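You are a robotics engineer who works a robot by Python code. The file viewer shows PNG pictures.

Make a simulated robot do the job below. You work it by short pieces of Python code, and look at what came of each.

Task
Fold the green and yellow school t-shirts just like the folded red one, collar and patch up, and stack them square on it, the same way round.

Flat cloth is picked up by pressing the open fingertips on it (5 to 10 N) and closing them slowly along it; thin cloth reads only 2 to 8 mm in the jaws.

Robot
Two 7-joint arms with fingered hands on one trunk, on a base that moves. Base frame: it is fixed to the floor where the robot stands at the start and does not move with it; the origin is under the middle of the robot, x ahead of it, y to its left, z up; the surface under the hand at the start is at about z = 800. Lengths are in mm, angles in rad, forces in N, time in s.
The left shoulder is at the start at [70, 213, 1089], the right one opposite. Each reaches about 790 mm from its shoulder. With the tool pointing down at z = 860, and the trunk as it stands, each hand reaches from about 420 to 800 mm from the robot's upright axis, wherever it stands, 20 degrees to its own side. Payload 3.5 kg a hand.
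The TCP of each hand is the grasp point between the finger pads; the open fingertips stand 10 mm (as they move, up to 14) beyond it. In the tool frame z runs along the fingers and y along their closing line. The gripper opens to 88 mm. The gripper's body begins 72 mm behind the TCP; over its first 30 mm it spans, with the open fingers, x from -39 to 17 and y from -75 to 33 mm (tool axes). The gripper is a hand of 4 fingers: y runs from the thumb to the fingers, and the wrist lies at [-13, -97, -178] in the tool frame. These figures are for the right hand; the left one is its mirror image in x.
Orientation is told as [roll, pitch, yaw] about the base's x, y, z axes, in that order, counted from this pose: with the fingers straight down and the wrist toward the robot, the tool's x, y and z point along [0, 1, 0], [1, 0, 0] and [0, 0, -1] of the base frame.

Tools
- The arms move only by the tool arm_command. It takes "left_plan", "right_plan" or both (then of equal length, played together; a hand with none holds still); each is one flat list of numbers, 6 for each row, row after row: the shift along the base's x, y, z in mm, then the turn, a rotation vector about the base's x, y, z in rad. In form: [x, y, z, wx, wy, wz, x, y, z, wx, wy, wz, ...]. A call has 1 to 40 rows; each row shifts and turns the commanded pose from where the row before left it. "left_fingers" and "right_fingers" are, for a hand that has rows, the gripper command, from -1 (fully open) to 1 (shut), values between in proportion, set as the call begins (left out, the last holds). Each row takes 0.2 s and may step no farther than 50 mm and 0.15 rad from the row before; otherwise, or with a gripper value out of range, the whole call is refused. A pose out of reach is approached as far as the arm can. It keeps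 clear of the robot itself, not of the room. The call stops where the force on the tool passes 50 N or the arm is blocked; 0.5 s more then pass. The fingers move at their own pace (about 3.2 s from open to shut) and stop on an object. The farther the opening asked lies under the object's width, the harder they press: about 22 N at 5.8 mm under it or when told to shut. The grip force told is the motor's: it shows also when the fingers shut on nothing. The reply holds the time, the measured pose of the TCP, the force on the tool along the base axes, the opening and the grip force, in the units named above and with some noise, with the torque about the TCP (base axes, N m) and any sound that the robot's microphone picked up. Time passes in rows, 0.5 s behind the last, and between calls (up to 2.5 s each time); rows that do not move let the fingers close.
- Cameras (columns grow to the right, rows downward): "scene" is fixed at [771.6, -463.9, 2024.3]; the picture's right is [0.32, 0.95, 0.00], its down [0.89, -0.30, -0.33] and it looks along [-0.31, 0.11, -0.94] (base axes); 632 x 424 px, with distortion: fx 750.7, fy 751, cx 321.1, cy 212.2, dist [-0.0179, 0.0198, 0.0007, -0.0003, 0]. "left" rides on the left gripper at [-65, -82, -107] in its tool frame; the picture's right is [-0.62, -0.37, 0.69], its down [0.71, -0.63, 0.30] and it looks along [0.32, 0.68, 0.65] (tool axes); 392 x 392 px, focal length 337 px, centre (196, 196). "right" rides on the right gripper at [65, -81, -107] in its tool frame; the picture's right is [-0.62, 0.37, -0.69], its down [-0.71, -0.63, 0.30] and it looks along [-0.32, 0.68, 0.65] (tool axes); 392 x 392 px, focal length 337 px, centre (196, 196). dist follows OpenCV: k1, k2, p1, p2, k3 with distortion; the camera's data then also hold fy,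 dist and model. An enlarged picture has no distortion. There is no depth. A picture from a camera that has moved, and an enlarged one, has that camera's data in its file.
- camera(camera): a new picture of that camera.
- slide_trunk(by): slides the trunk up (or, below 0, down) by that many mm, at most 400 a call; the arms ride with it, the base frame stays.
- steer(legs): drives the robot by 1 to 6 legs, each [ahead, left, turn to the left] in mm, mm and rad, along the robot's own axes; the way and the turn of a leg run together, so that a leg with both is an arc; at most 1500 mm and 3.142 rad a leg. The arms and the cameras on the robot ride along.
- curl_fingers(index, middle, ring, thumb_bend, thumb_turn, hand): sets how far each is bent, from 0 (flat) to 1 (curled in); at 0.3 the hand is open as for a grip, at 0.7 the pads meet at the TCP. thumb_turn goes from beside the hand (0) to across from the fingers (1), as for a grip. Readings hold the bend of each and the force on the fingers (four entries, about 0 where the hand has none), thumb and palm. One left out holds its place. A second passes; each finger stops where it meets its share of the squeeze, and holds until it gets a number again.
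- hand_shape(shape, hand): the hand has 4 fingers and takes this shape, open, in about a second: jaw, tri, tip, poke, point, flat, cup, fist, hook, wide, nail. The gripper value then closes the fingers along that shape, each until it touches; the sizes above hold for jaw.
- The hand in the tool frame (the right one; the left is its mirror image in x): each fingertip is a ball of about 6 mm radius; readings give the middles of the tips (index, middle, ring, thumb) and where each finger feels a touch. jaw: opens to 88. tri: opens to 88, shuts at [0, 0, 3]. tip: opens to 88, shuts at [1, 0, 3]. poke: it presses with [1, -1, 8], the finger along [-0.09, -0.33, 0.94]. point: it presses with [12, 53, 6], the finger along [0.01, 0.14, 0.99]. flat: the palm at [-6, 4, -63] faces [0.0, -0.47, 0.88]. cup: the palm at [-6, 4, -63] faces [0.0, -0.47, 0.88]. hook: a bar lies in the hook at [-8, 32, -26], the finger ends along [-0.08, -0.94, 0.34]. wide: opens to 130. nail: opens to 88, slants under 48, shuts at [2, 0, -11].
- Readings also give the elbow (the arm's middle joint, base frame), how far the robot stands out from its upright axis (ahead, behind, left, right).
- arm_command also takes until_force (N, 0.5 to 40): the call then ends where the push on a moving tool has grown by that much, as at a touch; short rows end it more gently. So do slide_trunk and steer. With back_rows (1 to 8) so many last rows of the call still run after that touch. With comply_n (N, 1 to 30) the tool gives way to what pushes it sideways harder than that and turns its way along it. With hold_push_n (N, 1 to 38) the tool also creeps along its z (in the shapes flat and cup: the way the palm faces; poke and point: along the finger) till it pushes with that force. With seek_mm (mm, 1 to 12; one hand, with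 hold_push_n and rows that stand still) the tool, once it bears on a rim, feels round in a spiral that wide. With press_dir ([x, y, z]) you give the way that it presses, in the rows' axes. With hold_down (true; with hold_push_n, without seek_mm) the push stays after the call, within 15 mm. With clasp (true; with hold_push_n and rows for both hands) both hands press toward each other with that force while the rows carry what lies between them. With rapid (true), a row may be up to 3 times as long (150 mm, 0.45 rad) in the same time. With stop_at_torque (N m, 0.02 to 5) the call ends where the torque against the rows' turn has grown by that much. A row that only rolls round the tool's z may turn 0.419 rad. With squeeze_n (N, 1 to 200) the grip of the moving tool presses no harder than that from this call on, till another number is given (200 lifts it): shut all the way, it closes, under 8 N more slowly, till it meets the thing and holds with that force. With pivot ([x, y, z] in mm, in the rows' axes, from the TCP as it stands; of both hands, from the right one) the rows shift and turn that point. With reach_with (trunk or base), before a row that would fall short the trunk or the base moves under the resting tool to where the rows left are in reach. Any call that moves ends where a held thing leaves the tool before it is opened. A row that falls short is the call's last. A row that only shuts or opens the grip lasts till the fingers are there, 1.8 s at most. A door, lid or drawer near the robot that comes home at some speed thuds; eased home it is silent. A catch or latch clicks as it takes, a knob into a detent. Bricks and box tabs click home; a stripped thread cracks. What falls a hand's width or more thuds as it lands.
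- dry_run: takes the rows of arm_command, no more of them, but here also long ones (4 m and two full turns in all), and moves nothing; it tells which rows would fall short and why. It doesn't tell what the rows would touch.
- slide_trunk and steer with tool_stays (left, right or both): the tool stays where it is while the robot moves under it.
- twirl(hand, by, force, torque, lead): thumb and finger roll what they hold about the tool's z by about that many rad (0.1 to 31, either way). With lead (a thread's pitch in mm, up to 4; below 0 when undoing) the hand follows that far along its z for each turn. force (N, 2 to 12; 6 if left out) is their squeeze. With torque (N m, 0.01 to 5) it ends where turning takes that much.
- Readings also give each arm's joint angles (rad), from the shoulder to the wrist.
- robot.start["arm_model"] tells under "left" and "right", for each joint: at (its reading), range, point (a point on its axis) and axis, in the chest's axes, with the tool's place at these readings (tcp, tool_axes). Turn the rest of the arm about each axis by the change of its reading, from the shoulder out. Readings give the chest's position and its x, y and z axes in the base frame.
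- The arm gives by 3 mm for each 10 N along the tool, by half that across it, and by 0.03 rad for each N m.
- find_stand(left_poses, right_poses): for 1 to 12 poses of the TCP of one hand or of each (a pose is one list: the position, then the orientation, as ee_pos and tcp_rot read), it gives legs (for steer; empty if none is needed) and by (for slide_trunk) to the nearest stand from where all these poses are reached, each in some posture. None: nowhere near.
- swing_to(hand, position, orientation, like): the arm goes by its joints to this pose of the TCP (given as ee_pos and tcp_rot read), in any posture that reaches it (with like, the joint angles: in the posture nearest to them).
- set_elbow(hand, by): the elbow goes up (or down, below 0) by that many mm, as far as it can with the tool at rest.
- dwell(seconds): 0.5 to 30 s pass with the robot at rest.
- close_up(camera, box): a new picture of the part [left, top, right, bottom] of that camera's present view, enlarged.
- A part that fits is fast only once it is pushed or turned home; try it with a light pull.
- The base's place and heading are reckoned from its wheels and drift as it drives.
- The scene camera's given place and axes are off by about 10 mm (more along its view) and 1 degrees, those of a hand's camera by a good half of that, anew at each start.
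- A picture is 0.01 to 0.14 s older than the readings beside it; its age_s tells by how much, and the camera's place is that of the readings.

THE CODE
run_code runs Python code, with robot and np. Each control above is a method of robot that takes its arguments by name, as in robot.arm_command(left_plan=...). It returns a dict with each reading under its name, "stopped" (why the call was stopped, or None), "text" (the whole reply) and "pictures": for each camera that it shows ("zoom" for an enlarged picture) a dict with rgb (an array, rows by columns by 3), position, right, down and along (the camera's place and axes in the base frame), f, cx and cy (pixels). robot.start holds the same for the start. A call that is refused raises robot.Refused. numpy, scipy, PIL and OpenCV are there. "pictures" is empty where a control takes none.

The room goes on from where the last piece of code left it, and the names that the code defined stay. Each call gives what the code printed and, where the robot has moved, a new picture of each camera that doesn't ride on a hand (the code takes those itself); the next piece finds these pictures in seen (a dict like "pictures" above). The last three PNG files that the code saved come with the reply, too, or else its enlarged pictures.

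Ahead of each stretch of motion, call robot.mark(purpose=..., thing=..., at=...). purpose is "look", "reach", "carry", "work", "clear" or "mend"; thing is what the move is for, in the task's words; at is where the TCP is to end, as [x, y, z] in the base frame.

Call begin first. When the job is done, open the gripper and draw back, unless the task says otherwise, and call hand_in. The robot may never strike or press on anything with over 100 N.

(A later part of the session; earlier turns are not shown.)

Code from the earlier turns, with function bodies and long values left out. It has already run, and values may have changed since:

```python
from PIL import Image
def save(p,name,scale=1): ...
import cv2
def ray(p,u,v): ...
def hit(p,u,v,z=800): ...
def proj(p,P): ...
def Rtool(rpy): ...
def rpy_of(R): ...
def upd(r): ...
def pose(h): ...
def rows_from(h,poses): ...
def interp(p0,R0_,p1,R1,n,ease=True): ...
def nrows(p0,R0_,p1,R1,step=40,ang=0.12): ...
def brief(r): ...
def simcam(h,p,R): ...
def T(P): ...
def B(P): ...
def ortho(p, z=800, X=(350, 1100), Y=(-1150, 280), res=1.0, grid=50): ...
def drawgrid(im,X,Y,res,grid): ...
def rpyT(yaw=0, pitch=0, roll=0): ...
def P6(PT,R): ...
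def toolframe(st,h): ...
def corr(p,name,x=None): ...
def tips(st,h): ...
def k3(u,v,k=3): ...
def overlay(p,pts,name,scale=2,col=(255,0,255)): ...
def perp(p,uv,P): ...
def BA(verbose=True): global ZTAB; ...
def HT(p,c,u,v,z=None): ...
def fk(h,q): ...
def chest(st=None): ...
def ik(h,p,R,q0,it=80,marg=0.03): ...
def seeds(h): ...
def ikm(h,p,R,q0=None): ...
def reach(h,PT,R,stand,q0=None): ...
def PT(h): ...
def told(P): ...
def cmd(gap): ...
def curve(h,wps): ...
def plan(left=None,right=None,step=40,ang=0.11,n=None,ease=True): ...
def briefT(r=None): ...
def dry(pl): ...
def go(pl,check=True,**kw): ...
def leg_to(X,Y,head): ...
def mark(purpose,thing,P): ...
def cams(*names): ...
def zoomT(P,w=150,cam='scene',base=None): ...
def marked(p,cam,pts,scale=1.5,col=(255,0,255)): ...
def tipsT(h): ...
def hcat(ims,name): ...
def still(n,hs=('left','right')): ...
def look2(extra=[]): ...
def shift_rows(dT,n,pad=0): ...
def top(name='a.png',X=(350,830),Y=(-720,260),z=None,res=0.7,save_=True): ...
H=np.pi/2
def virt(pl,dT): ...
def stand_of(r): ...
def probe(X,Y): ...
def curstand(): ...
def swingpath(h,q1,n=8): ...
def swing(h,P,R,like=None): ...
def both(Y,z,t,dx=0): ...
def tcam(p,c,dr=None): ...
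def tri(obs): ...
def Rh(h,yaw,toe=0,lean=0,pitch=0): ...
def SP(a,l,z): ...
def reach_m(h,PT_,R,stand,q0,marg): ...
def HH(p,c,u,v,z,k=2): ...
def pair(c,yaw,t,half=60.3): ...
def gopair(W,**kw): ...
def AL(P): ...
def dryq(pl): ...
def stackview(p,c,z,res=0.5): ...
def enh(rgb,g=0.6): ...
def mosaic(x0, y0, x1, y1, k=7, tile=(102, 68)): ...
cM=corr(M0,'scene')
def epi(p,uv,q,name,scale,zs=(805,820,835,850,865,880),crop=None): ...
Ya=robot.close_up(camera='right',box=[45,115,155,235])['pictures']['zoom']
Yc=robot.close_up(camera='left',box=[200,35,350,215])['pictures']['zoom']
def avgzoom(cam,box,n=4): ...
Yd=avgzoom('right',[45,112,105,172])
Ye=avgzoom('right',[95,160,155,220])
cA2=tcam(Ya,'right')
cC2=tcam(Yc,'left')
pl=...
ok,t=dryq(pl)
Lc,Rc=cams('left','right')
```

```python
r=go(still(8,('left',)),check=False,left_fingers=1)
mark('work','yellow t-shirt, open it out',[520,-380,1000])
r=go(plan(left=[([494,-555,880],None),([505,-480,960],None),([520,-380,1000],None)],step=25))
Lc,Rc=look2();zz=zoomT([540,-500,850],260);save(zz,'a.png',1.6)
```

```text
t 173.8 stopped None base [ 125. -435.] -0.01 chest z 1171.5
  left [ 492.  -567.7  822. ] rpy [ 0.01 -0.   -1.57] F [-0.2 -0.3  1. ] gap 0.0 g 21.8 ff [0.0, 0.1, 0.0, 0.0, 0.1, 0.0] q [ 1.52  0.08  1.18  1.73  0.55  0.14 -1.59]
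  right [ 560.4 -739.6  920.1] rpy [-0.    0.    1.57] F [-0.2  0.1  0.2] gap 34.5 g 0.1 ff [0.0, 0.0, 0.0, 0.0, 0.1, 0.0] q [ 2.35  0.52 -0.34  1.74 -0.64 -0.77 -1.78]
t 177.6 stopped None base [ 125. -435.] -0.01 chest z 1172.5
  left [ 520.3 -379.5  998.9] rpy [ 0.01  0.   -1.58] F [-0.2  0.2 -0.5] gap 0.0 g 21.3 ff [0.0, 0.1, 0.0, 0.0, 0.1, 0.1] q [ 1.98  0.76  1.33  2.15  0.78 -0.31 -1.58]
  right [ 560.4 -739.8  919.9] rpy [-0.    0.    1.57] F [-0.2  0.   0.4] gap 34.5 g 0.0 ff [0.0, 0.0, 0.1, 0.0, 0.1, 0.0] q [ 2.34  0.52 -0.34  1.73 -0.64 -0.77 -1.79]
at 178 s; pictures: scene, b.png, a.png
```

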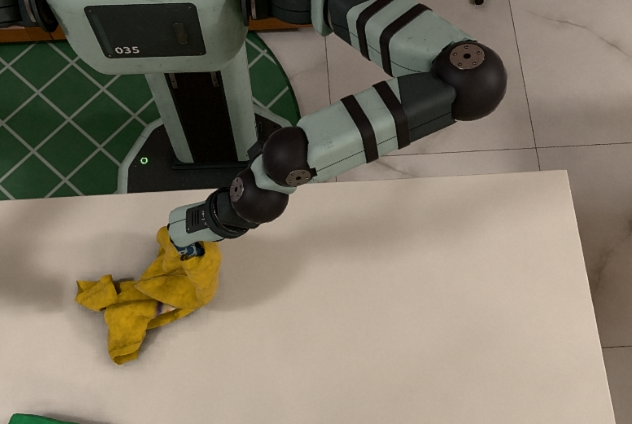

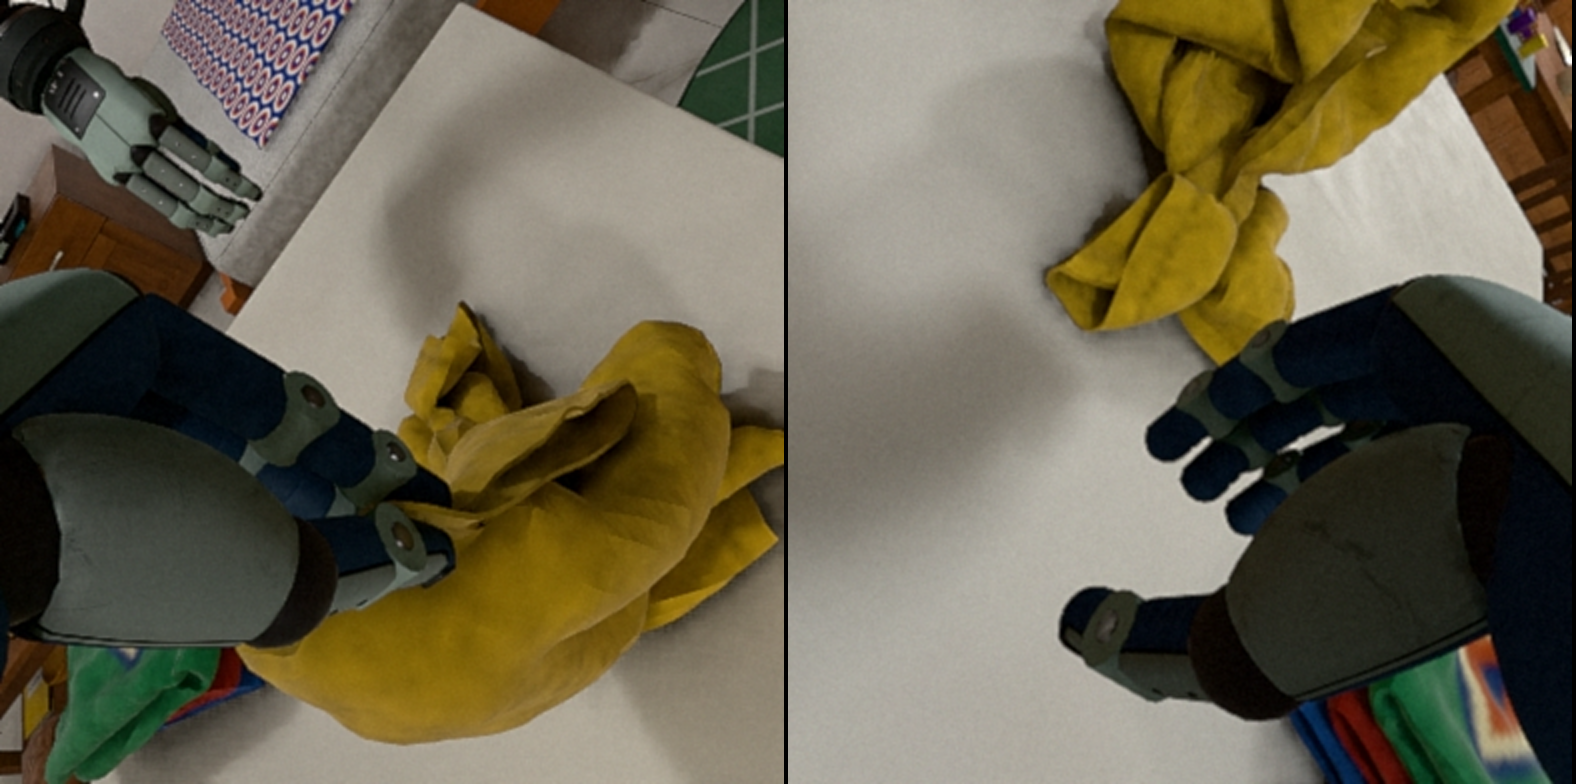

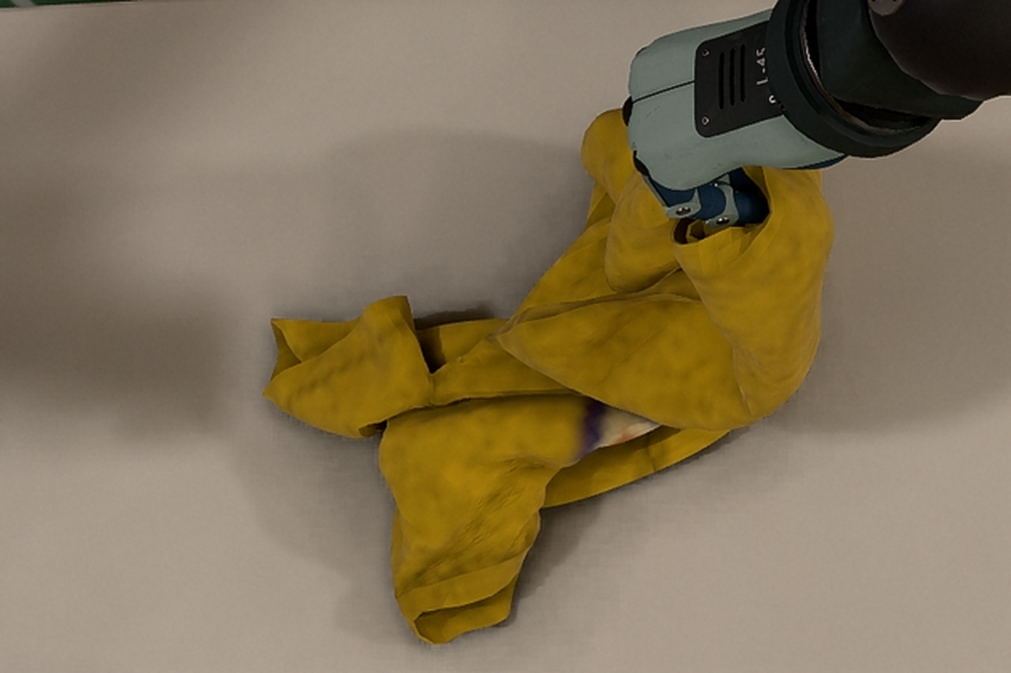

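```python
M1=mosaic(68,262,175,372,k=8)
Image.fromarray(enh(M1['rgb'])).save('a.png')
Ya=avgzoom('right',[120,50,260,190],2);Image.fromarray(cv2.resize(enh(Ya['rgb']),None,fx=2.5,fy=2.5,interpolation=cv2.INTER_CUBIC)).save('b.png')
Yc=avgzoom('left',[190,140,330,280],2);Image.fromarray(cv2.resize(enh(Yc['rgb']),None,fx=2.5,fy=2.5,interpolation=cv2.INTER_CUBIC)).save('c.png')
```

```text
at 178 s; pictures: a.png, b.png, c.png
```

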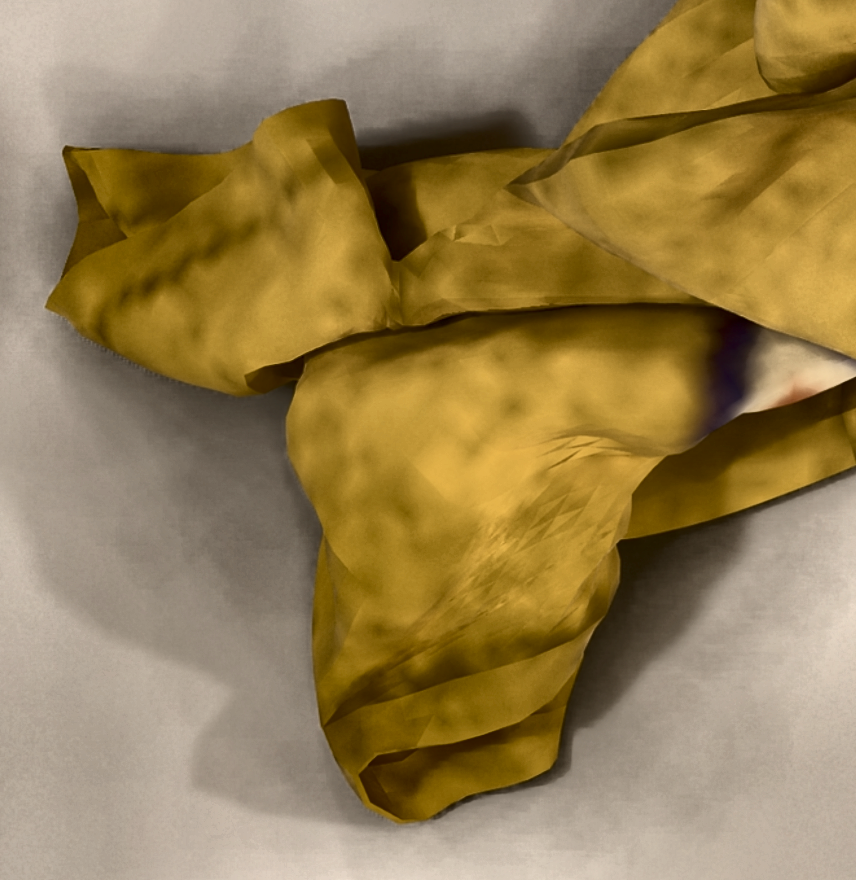

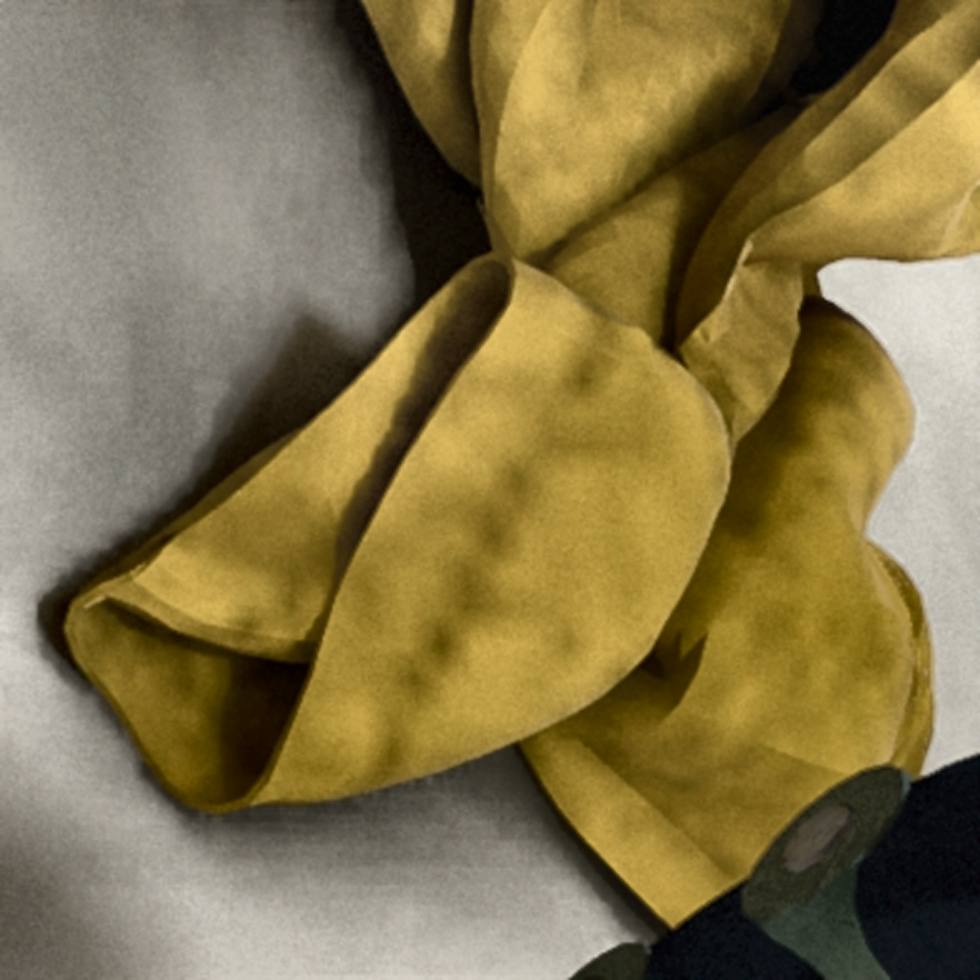

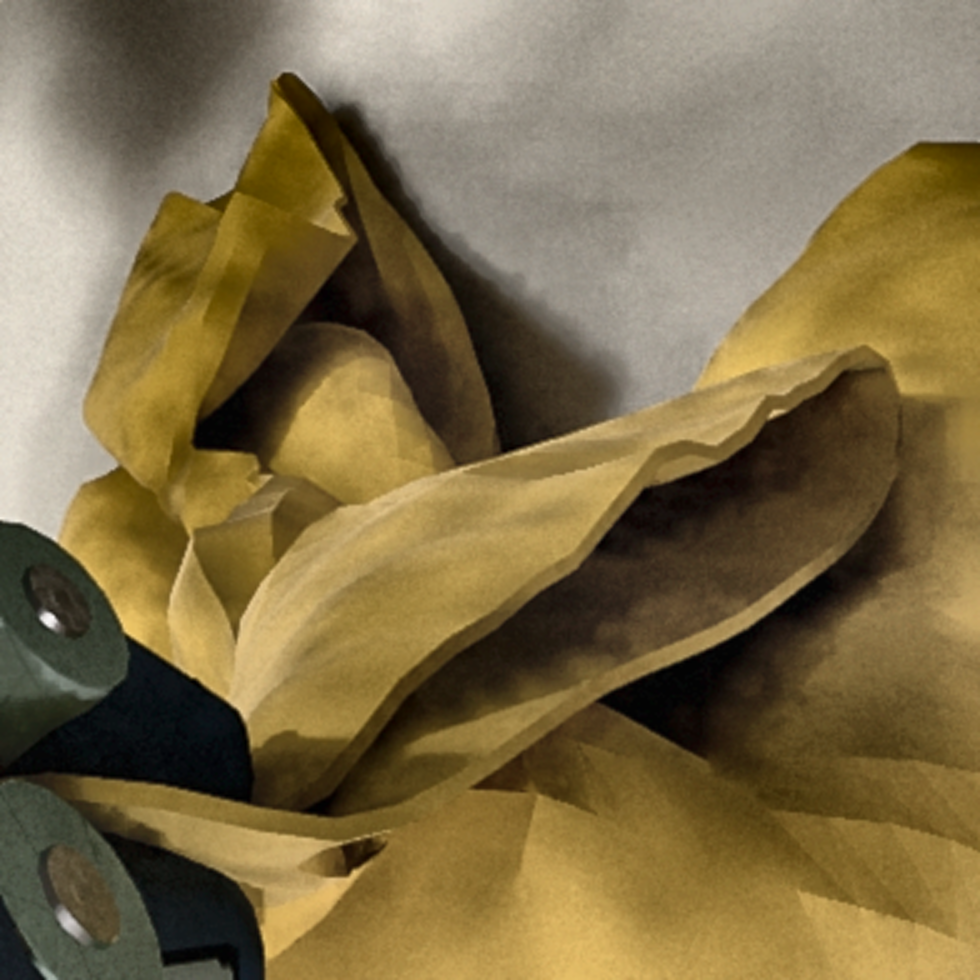

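```python
mark('reach','yellow t-shirt, other sleeve cuff',[533,-597,815])
r=go(plan(right=[([540,-640,895],rpyT(H)),([533,-600,865],rpyT(H)),([533,-598,820],rpyT(H))],step=22))
r=go(still(5,('right',)),check=False,hold_push_n=6)
Lc,Rc=look2()
```

```text
t 180.6 stopped None base [ 125. -435.] -0.01 chest z 1173.4
  left [ 520.1 -379.2  999. ] rpy [ 0.01  0.   -1.58] F [ 0.   0.  -0.4] gap 0.0 g 22.1 ff [0.0, 0.1, 0.0, 0.0, 0.0, 0.0] q [ 1.96  0.76  1.35  2.15  0.8  -0.3  -1.58]
  right [ 532.3 -597.3  820.4] rpy [-0.   -0.    1.57] F [-0.2 -0.2  0.4] gap 34.5 g 0.0 ff [0.0, 0.0, 0.1, 0.0, 0.0, 0.1] q [ 2.04  0.32 -0.06  1.92 -0.56 -0.27 -1.78]
t 182.1 stopped None base [ 125. -435.] -0.01 chest z 1173.5
  left [ 519.9 -379.2  999.1] rpy [ 0.01  0.   -1.58] F [-0.   0.1 -0.5] gap 0.0 g 22.1 ff [0.0, 0.1, 0.0, 0.0, 0.1, 0.1] q [ 1.96  0.76  1.35  2.15  0.8  -0.3  -1.58]
  right [ 532.8 -596.9  813.2] rpy [-0.01 -0.    1.57] F [-0.4 -0.2  3.9] gap 34.5 g 0.1 ff [0.0, 0.0, 0.0, 0.0, 0.0, 0.0] q [ 2.01  0.32 -0.05  1.9  -0.57 -0.26 -1.79]
at 183 s; pictures: scene, b.png
```

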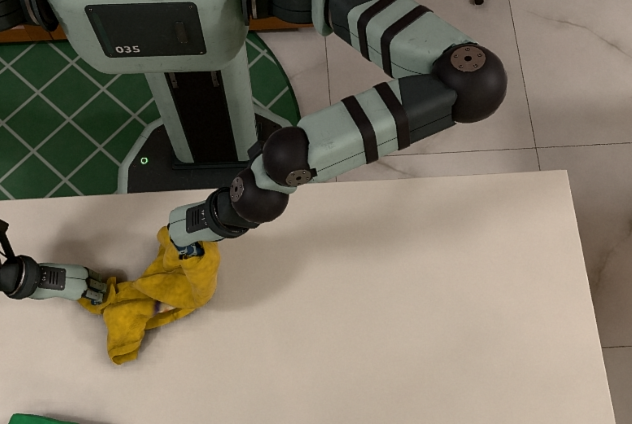

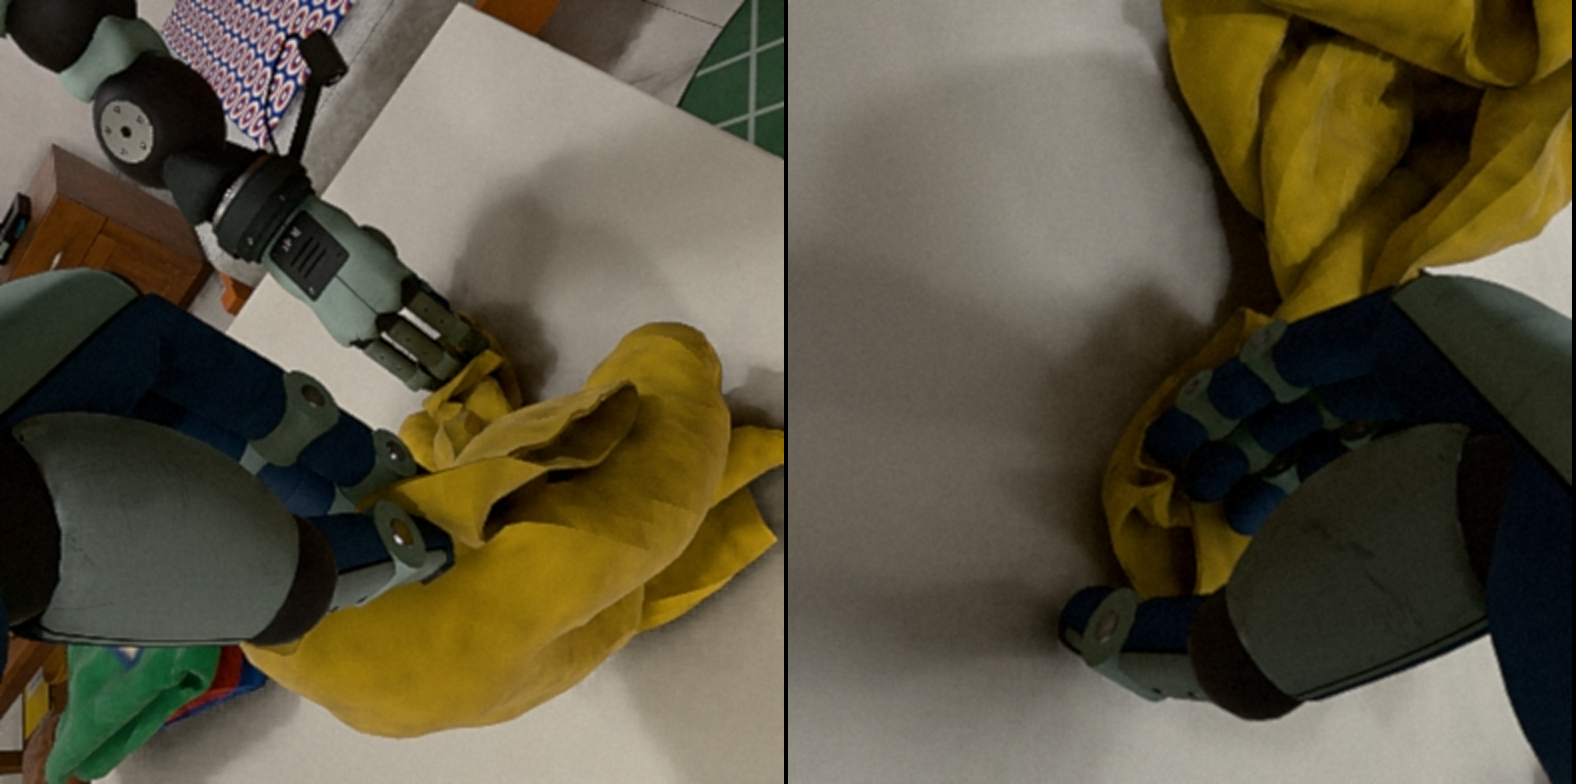

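```python
r=go(dict(right_plan=shift_rows([0,5,0],5,4)),check=False,hold_push_n=6,right_fingers=1)
mark('work','yellow t-shirt, lift by both sleeves and spread',[600,-610,1130])
r=go(plan(left=[([540,-350,1030],None),([600,-260,1130],None)],right=[([545,-600,920],None),([600,-610,1130],None)],step=30),until_force=6)
Lc,Rc=look2();zz=zoomT([600,-430,1000],400);save(zz,'a.png',1.6)
```

```text
t 188.5 stopped None base [ 125. -435.] -0.01 chest z 1173.4
  left [ 520.4 -379.9  998.8] rpy [ 0.01  0.   -1.58] F [-0.1 -0.2 -0.3] gap 0.0 g 21.6 ff [0.0, 0.0, 0.0, 0.0, 0.0, 0.1] q [ 1.96  0.76  1.35  2.15  0.8  -0.3  -1.58]
  right [ 533.3 -592.5  812.9] rpy [-0.01 -0.    1.57] F [-0.  -0.3  3.4] gap 0.0 g 21.6 ff [0.0, 0.0, 0.0, 0.0, 0.0, 0.0] q [ 2.01  0.31 -0.04  1.9  -0.56 -0.25 -1.78]
t 203.3 stopped None base [ 125. -435.] -0.01 chest z 1172.3
  left [ 599.2 -260.  1130.7] rpy [ 0.01  0.01 -1.57] F [-0.1 -0.7 -0.6] gap 0.0 g 22.3 ff [0.0, 0.0, 0.0, 0.1, 0.1, 0.0] q [ 2.3   0.81  1.25  1.64  1.12 -0.88 -2.02]
  right [ 600.  -609.3 1128.7] rpy [-0.   -0.01  1.57] F [-0.2  0.8 -0.2] gap 0.0 g 22.1 ff [0.1, 0.0, 0.0, 0.0, 0.1, 0.1] q [ 2.73  0.39  0.03  1.69 -0.57 -1.02 -1.22]
at 204 s; pictures: scene, b.png, a.png
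```

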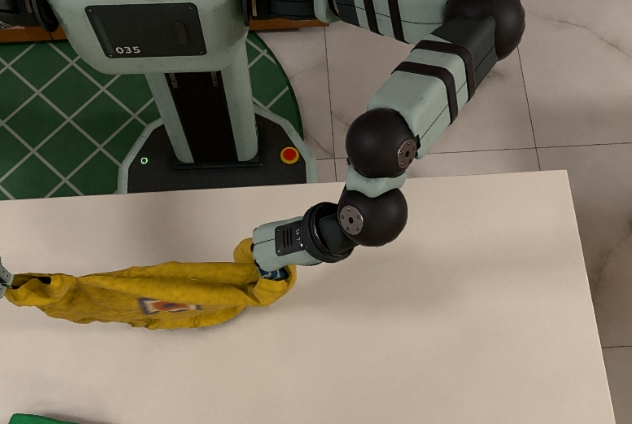

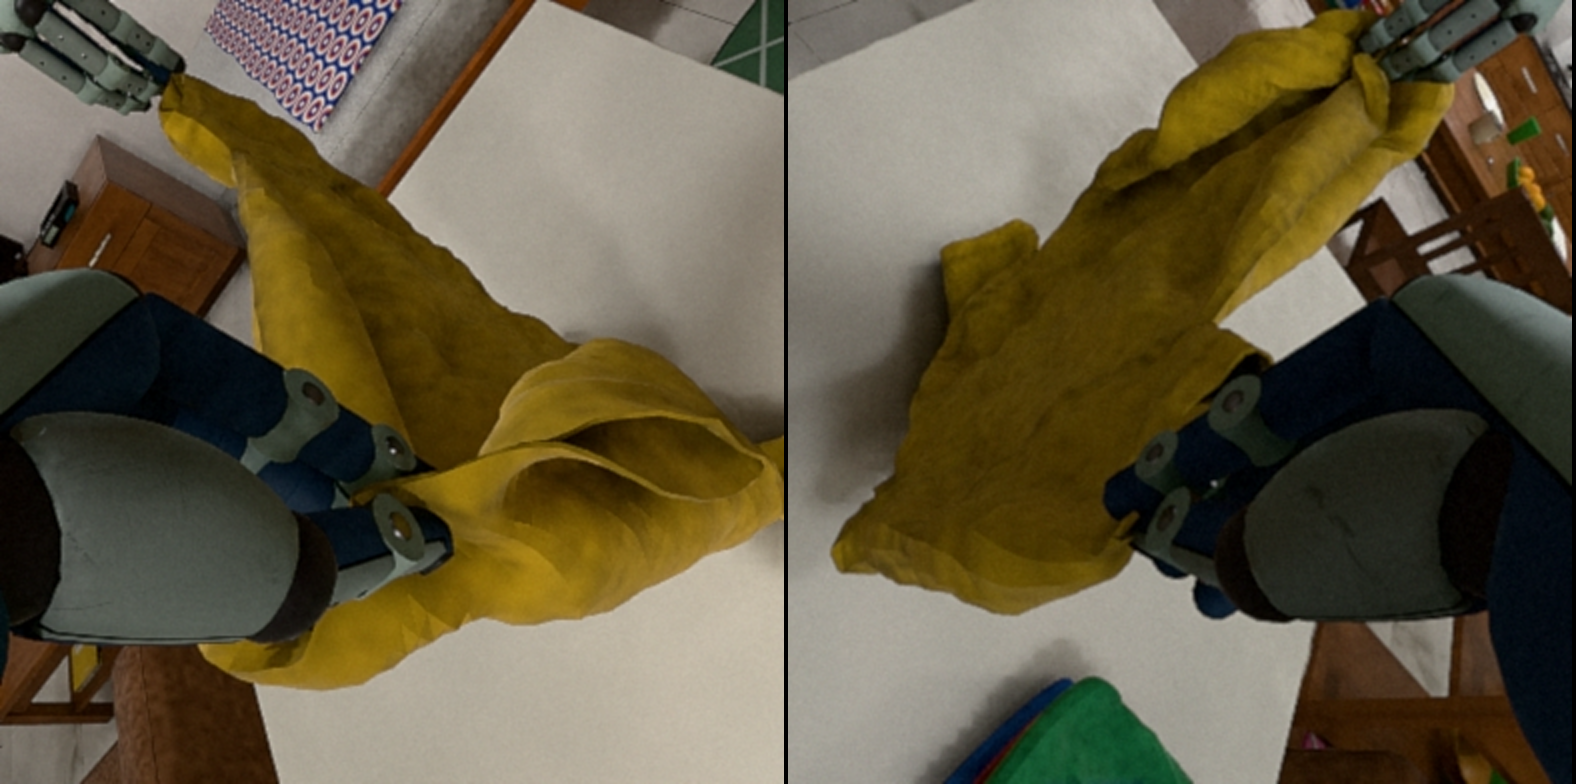

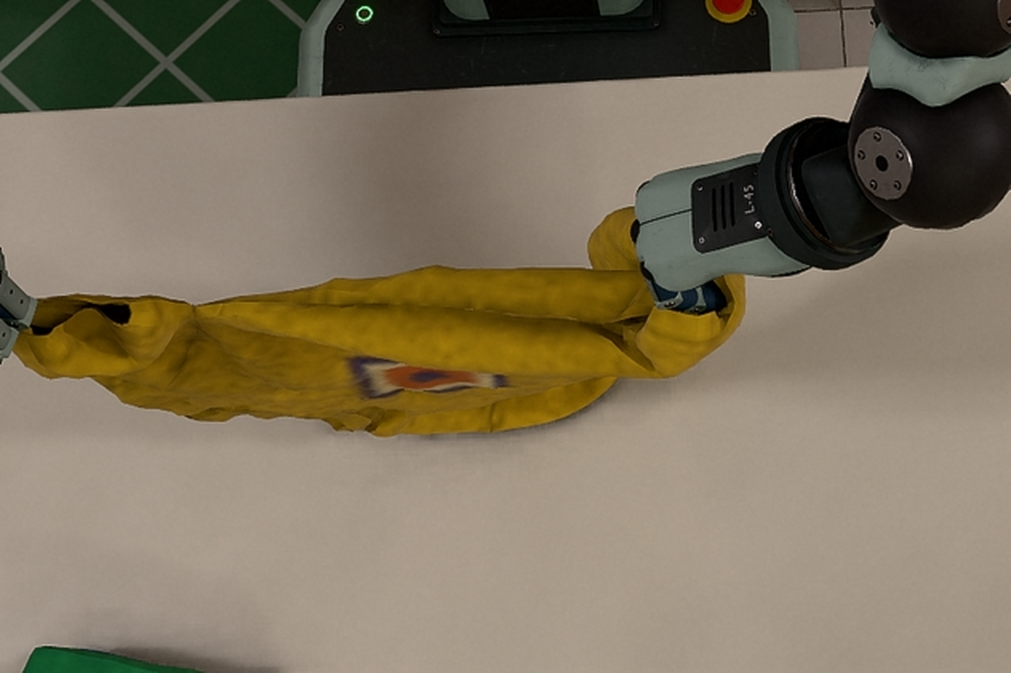

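```python
M2=mosaic(0,225,305,345,k=5,tile=(130,87));Image.fromarray(enh(M2['rgb'])).save('a.png')
def big(p,n,k=2.5): Image.fromarray(cv2.resize(enh(p['rgb']),None,fx=k,fy=k,interpolation=cv2.INTER_CUBIC)).save(n)
def quad(cam,box,n,m=2):
    x0,y0,x1,y1=box;w=(x1-x0)//m;rows=[]
    for j in range(m):
        rows.append(np.hstack([robot.close_up(camera=cam,box=[x0+i*w,y0+j*w,x0+(i+1)*w,y0+(j+1)*w])['pictures']['zoom']['rgb'] for i in range(m)]))
    im=np.vstack(rows);Image.fromarray(cv2.resize(enh(im),(1150,1150),interpolation=cv2.INTER_CUBIC)).save(n)
quad('left',[62,20,392,350],'b.png',3);quad('right',[10,0,340,330],'c.png',3)
```

```text
at 204 s; pictures: a.png, b.png, c.png
```

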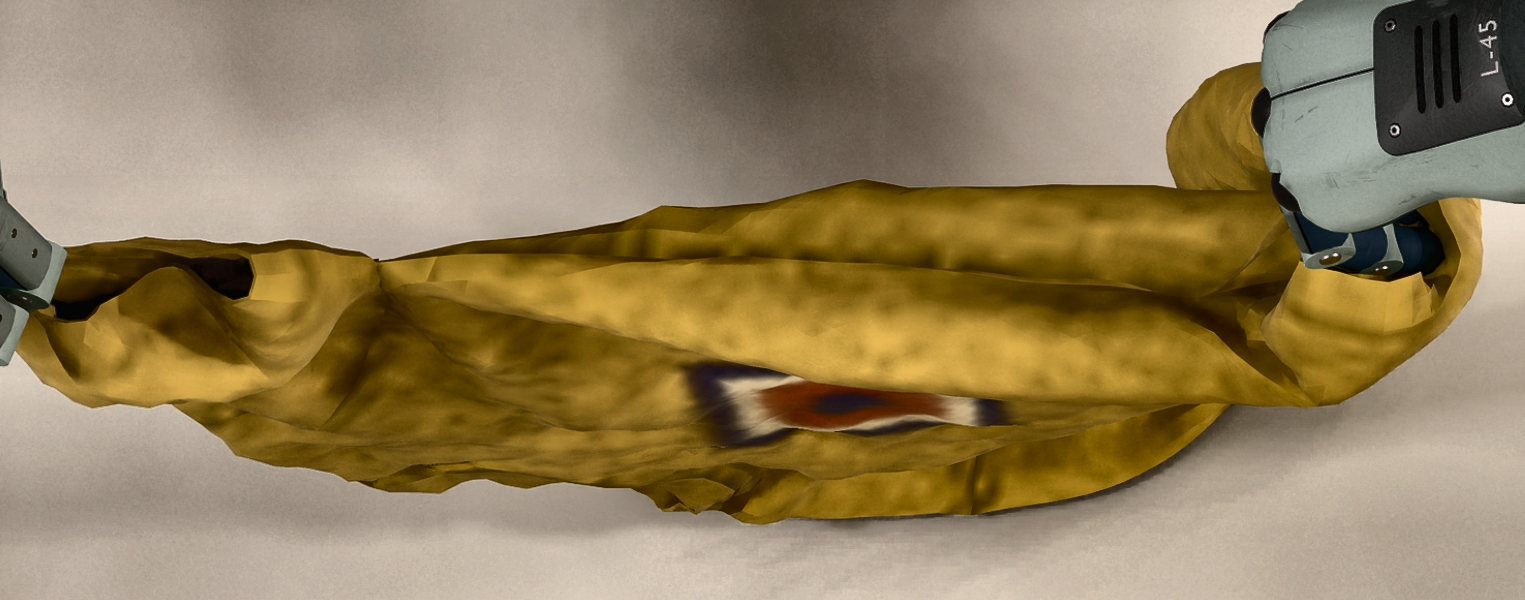

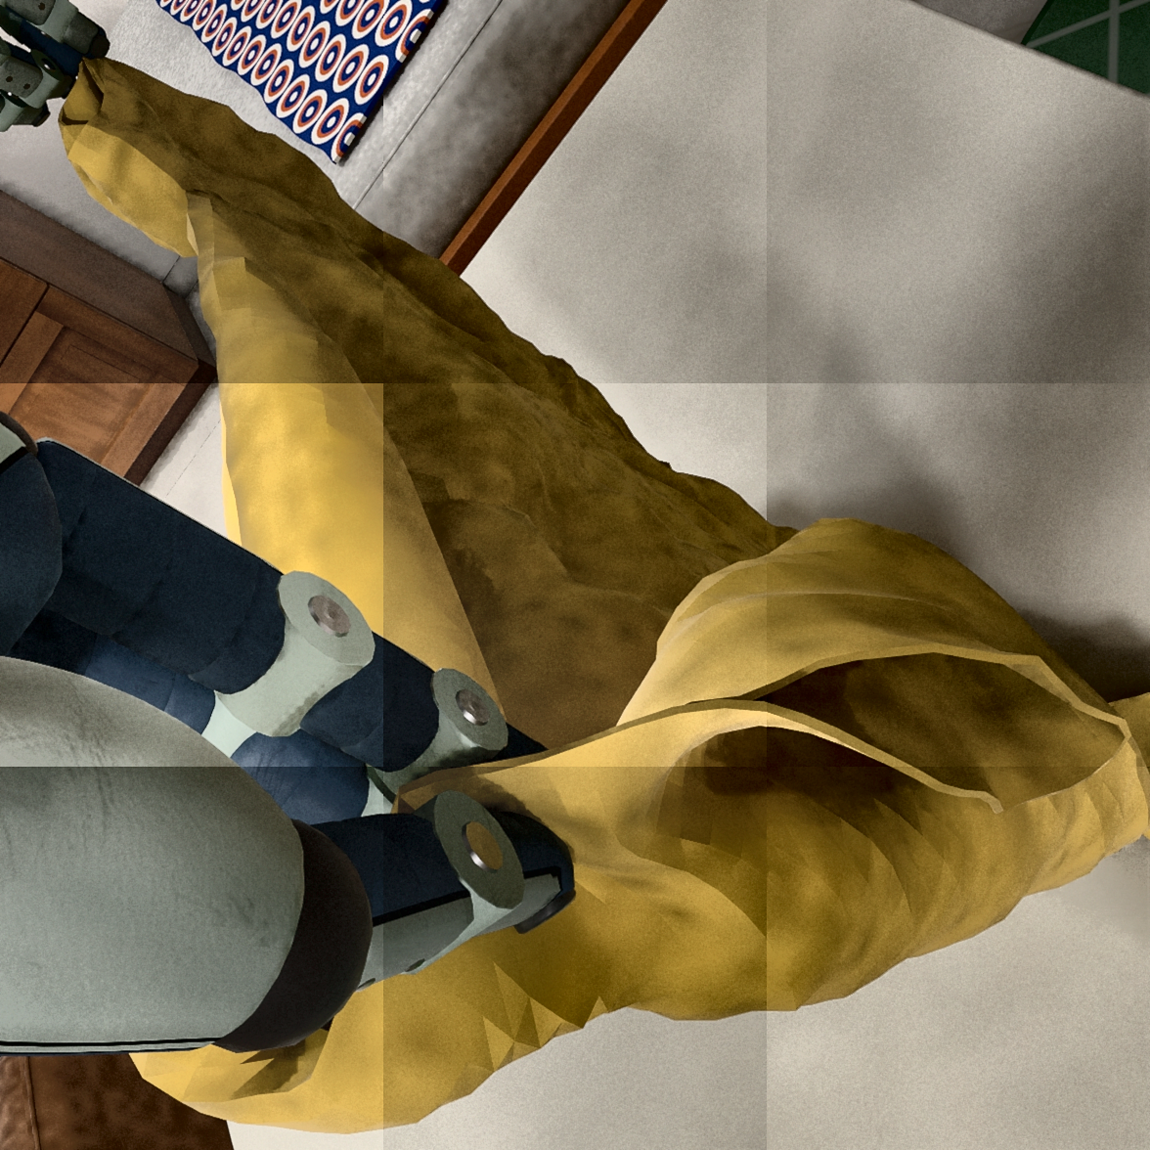

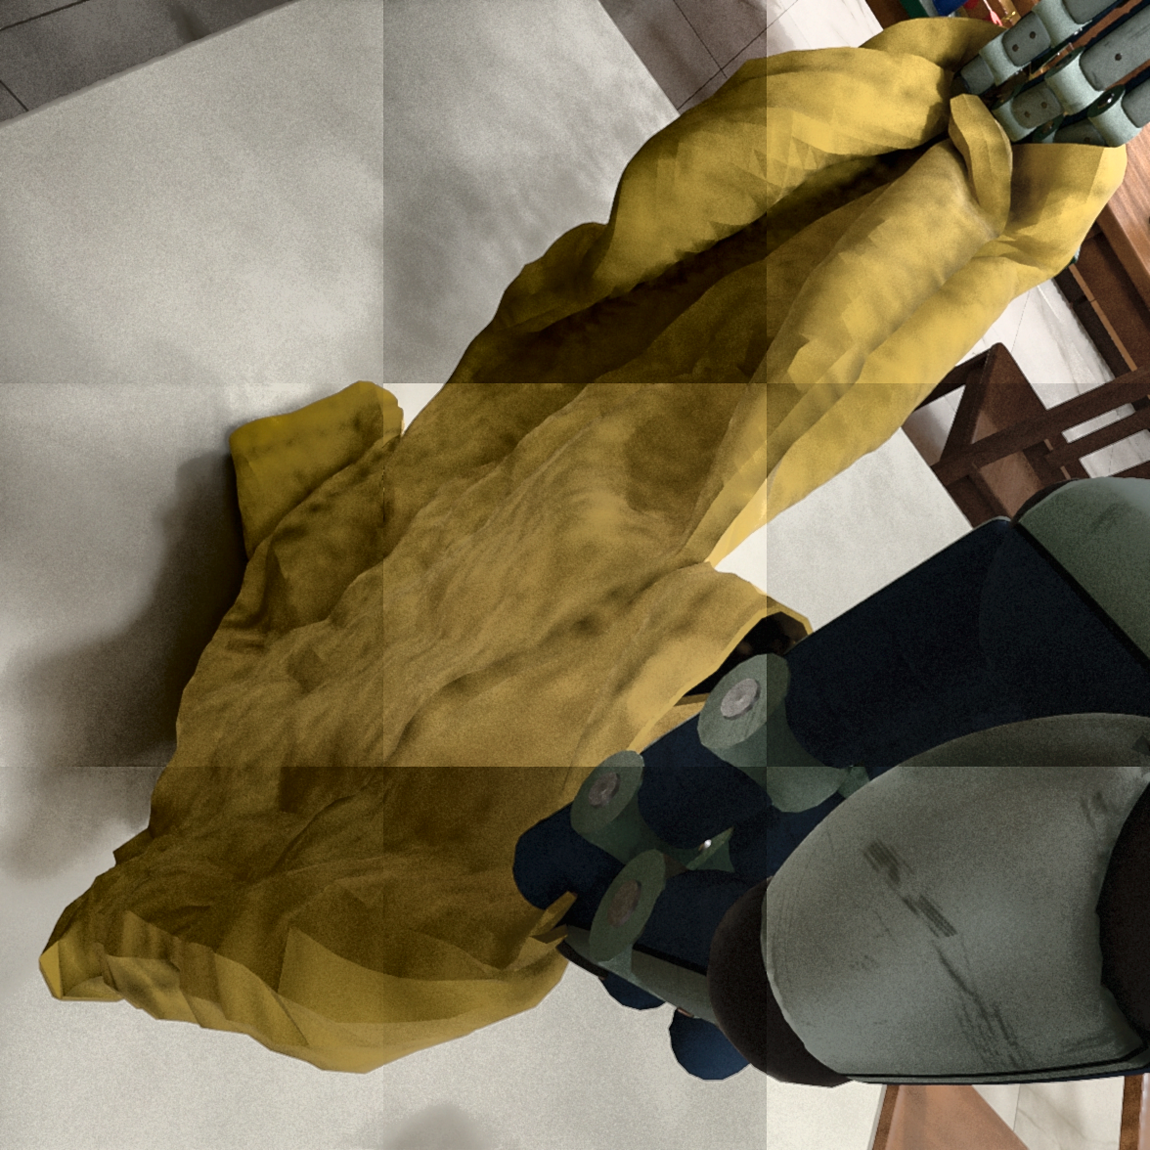

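```python
mark('work','yellow t-shirt, lay it out face down',[900,-275,835])
r=upd(robot.steer(legs=[leg_to(220,-170,0.1)]));briefT(r)
Lc,Rc=look2();zz=zoomT([600,-230,950],420);save(zz,'a.png',1.6)
```

```text
t 206.4 stopped None base [ 208. -166.] 0.102 chest z 1169.6
  left [ 665.    65.1 1130. ] rpy [ 0.01 -0.   -1.46] F [-0.2 -0.7 -0.8] gap 0.0 g 21.7 ff [0.1, 0.0, 0.0, 0.0, 0.1, 0.0] q [ 2.3   0.81  1.25  1.64  1.12 -0.88 -2.01]
  right [ 704.2 -282.1 1129.4] rpy [-0.   -0.    1.68] F [-0.   0.8  0.2] gap 0.0 g 21.6 ff [0.0, 0.0, 0.0, 0.0, 0.0, 0.0] q [ 2.73  0.4   0.03  1.69 -0.57 -1.03 -1.21]
at 209 s; pictures: scene, b.png, a.png
```

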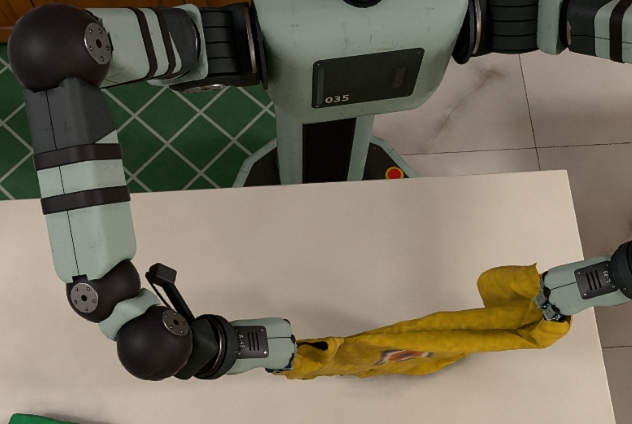

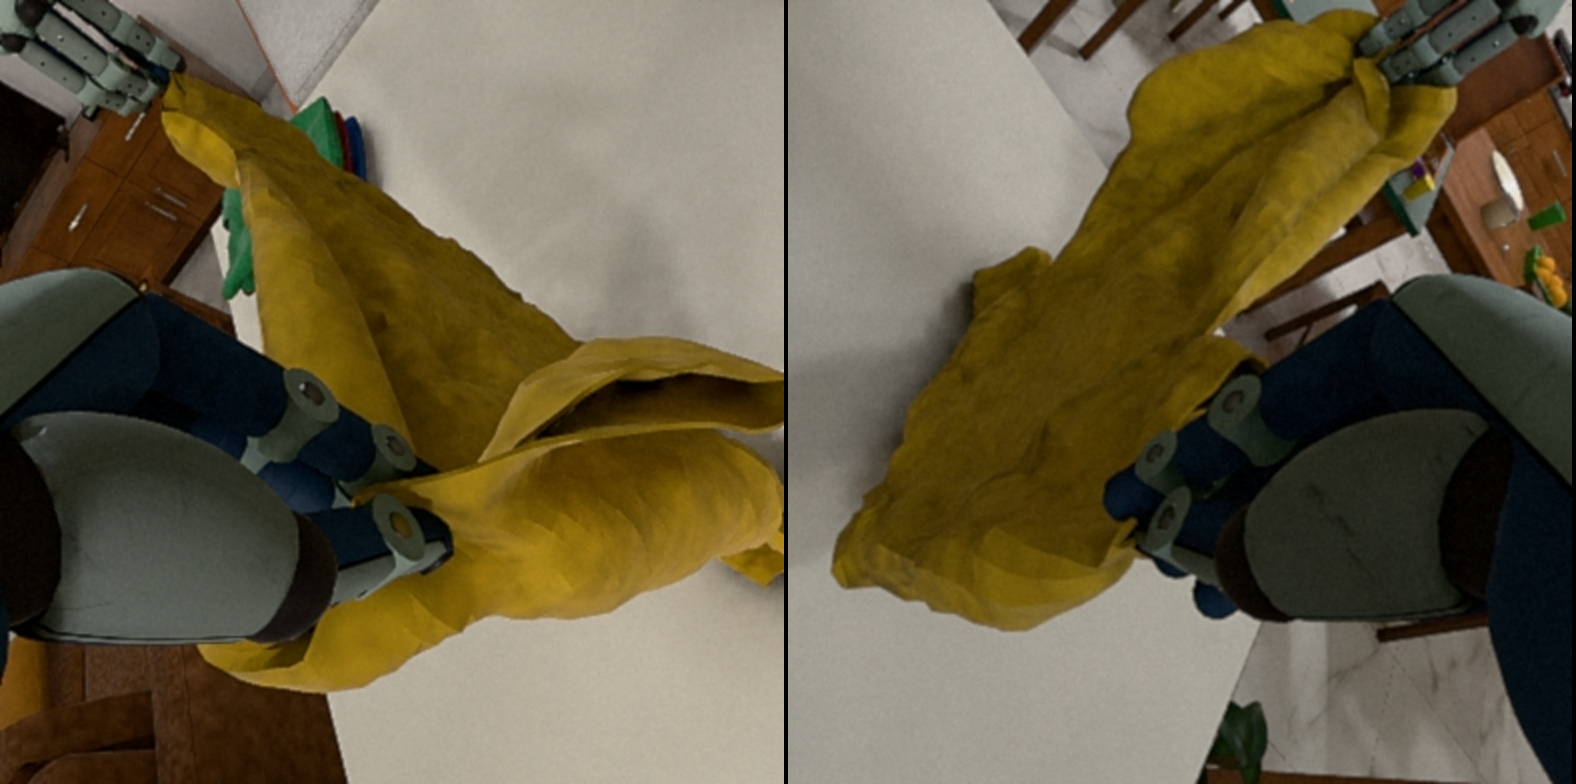

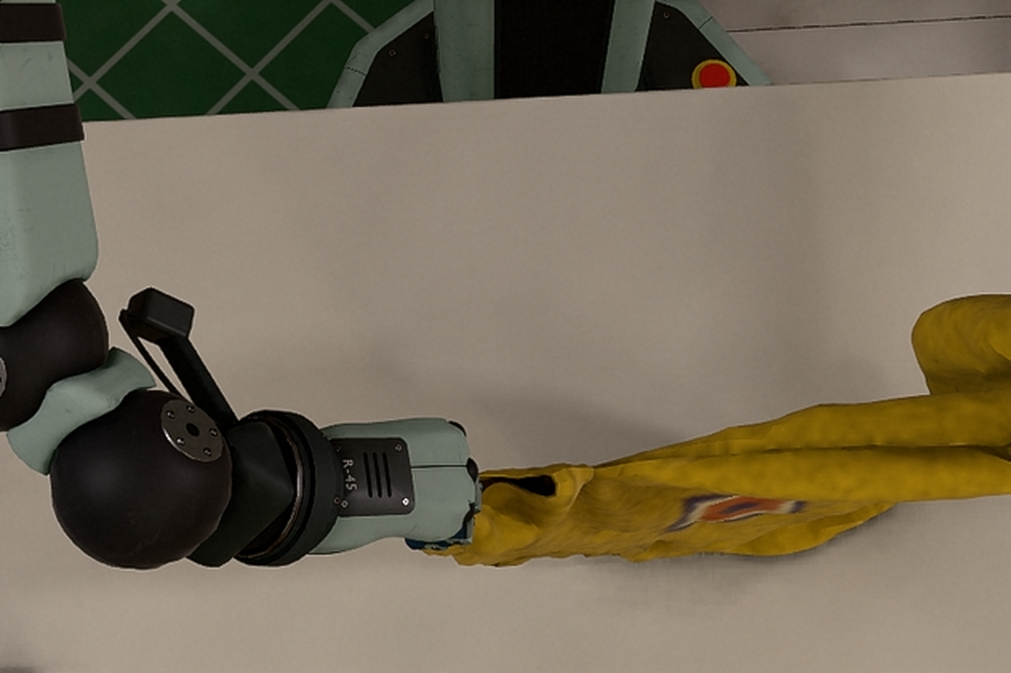

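```python
r=upd(robot.steer(legs=[leg_to(-25,-190,0.1)]));briefT(r)
pl=plan(left=[([330,0,1130],None),([325,0,1010],None)],right=[([365,-348,1130],None),([360,-348,1010],None)],step=30);ok,t=dryq(pl);print(ok,t)
if ok:
    r=go(pl,check=False)
Lc,Rc=look2();zz=zoomT([350,-170,950],420);save(zz,'a.png',1.6)
```

```text
t 211.4 stopped None base [ -28. -185.] 0.1 chest z 1170.8
  left [ 429.7   39.4 1129.8] rpy [ 0.01 -0.   -1.47] F [-0.4 -0.7 -0.9] gap 0.0 g 21.5 ff [0.0, 0.0, 0.0, 0.0, 0.0, 0.1] q [ 2.27  0.75  1.24  1.58  1.11 -0.88 -2.01]
  right [ 465.9 -306.9 1128.4] rpy [-0.   -0.01  1.68] F [-0.2  0.7  0.3] gap 0.0 g 22.5 ff [0.0, 0.0, 0.0, 0.0, 0.1, 0.0] q [ 2.68  0.42  0.04  1.63 -0.58 -1.05 -1.22]
True every row is in reach
t 215.1 stopped None base [ -29. -185.] 0.1 chest z 1171.1
  left [ 3.2590e+02 -2.0000e-01  1.0103e+03] rpy [ 0.   -0.   -1.47] F [ 0.1 -0.7 -0.5] gap 0.0 g 22.0 ff [0.0, 0.0, 0.0, 0.0, 0.0, 0.1] q [ 2.08  1.04  1.28  2.25  0.88 -0.45 -1.71]
  right [ 360.9 -348.7 1008.9] rpy [ 0.   -0.01  1.68] F [-0.1  0.7  0.1] gap 0.0 g 21.8 ff [0.0, 0.0, 0.0, 0.1, 0.1, 0.1] q [ 2.64  0.19 -0.48  2.15 -0.86 -0.65 -1.64]
at 216 s; pictures: scene, b.png, a.png
```

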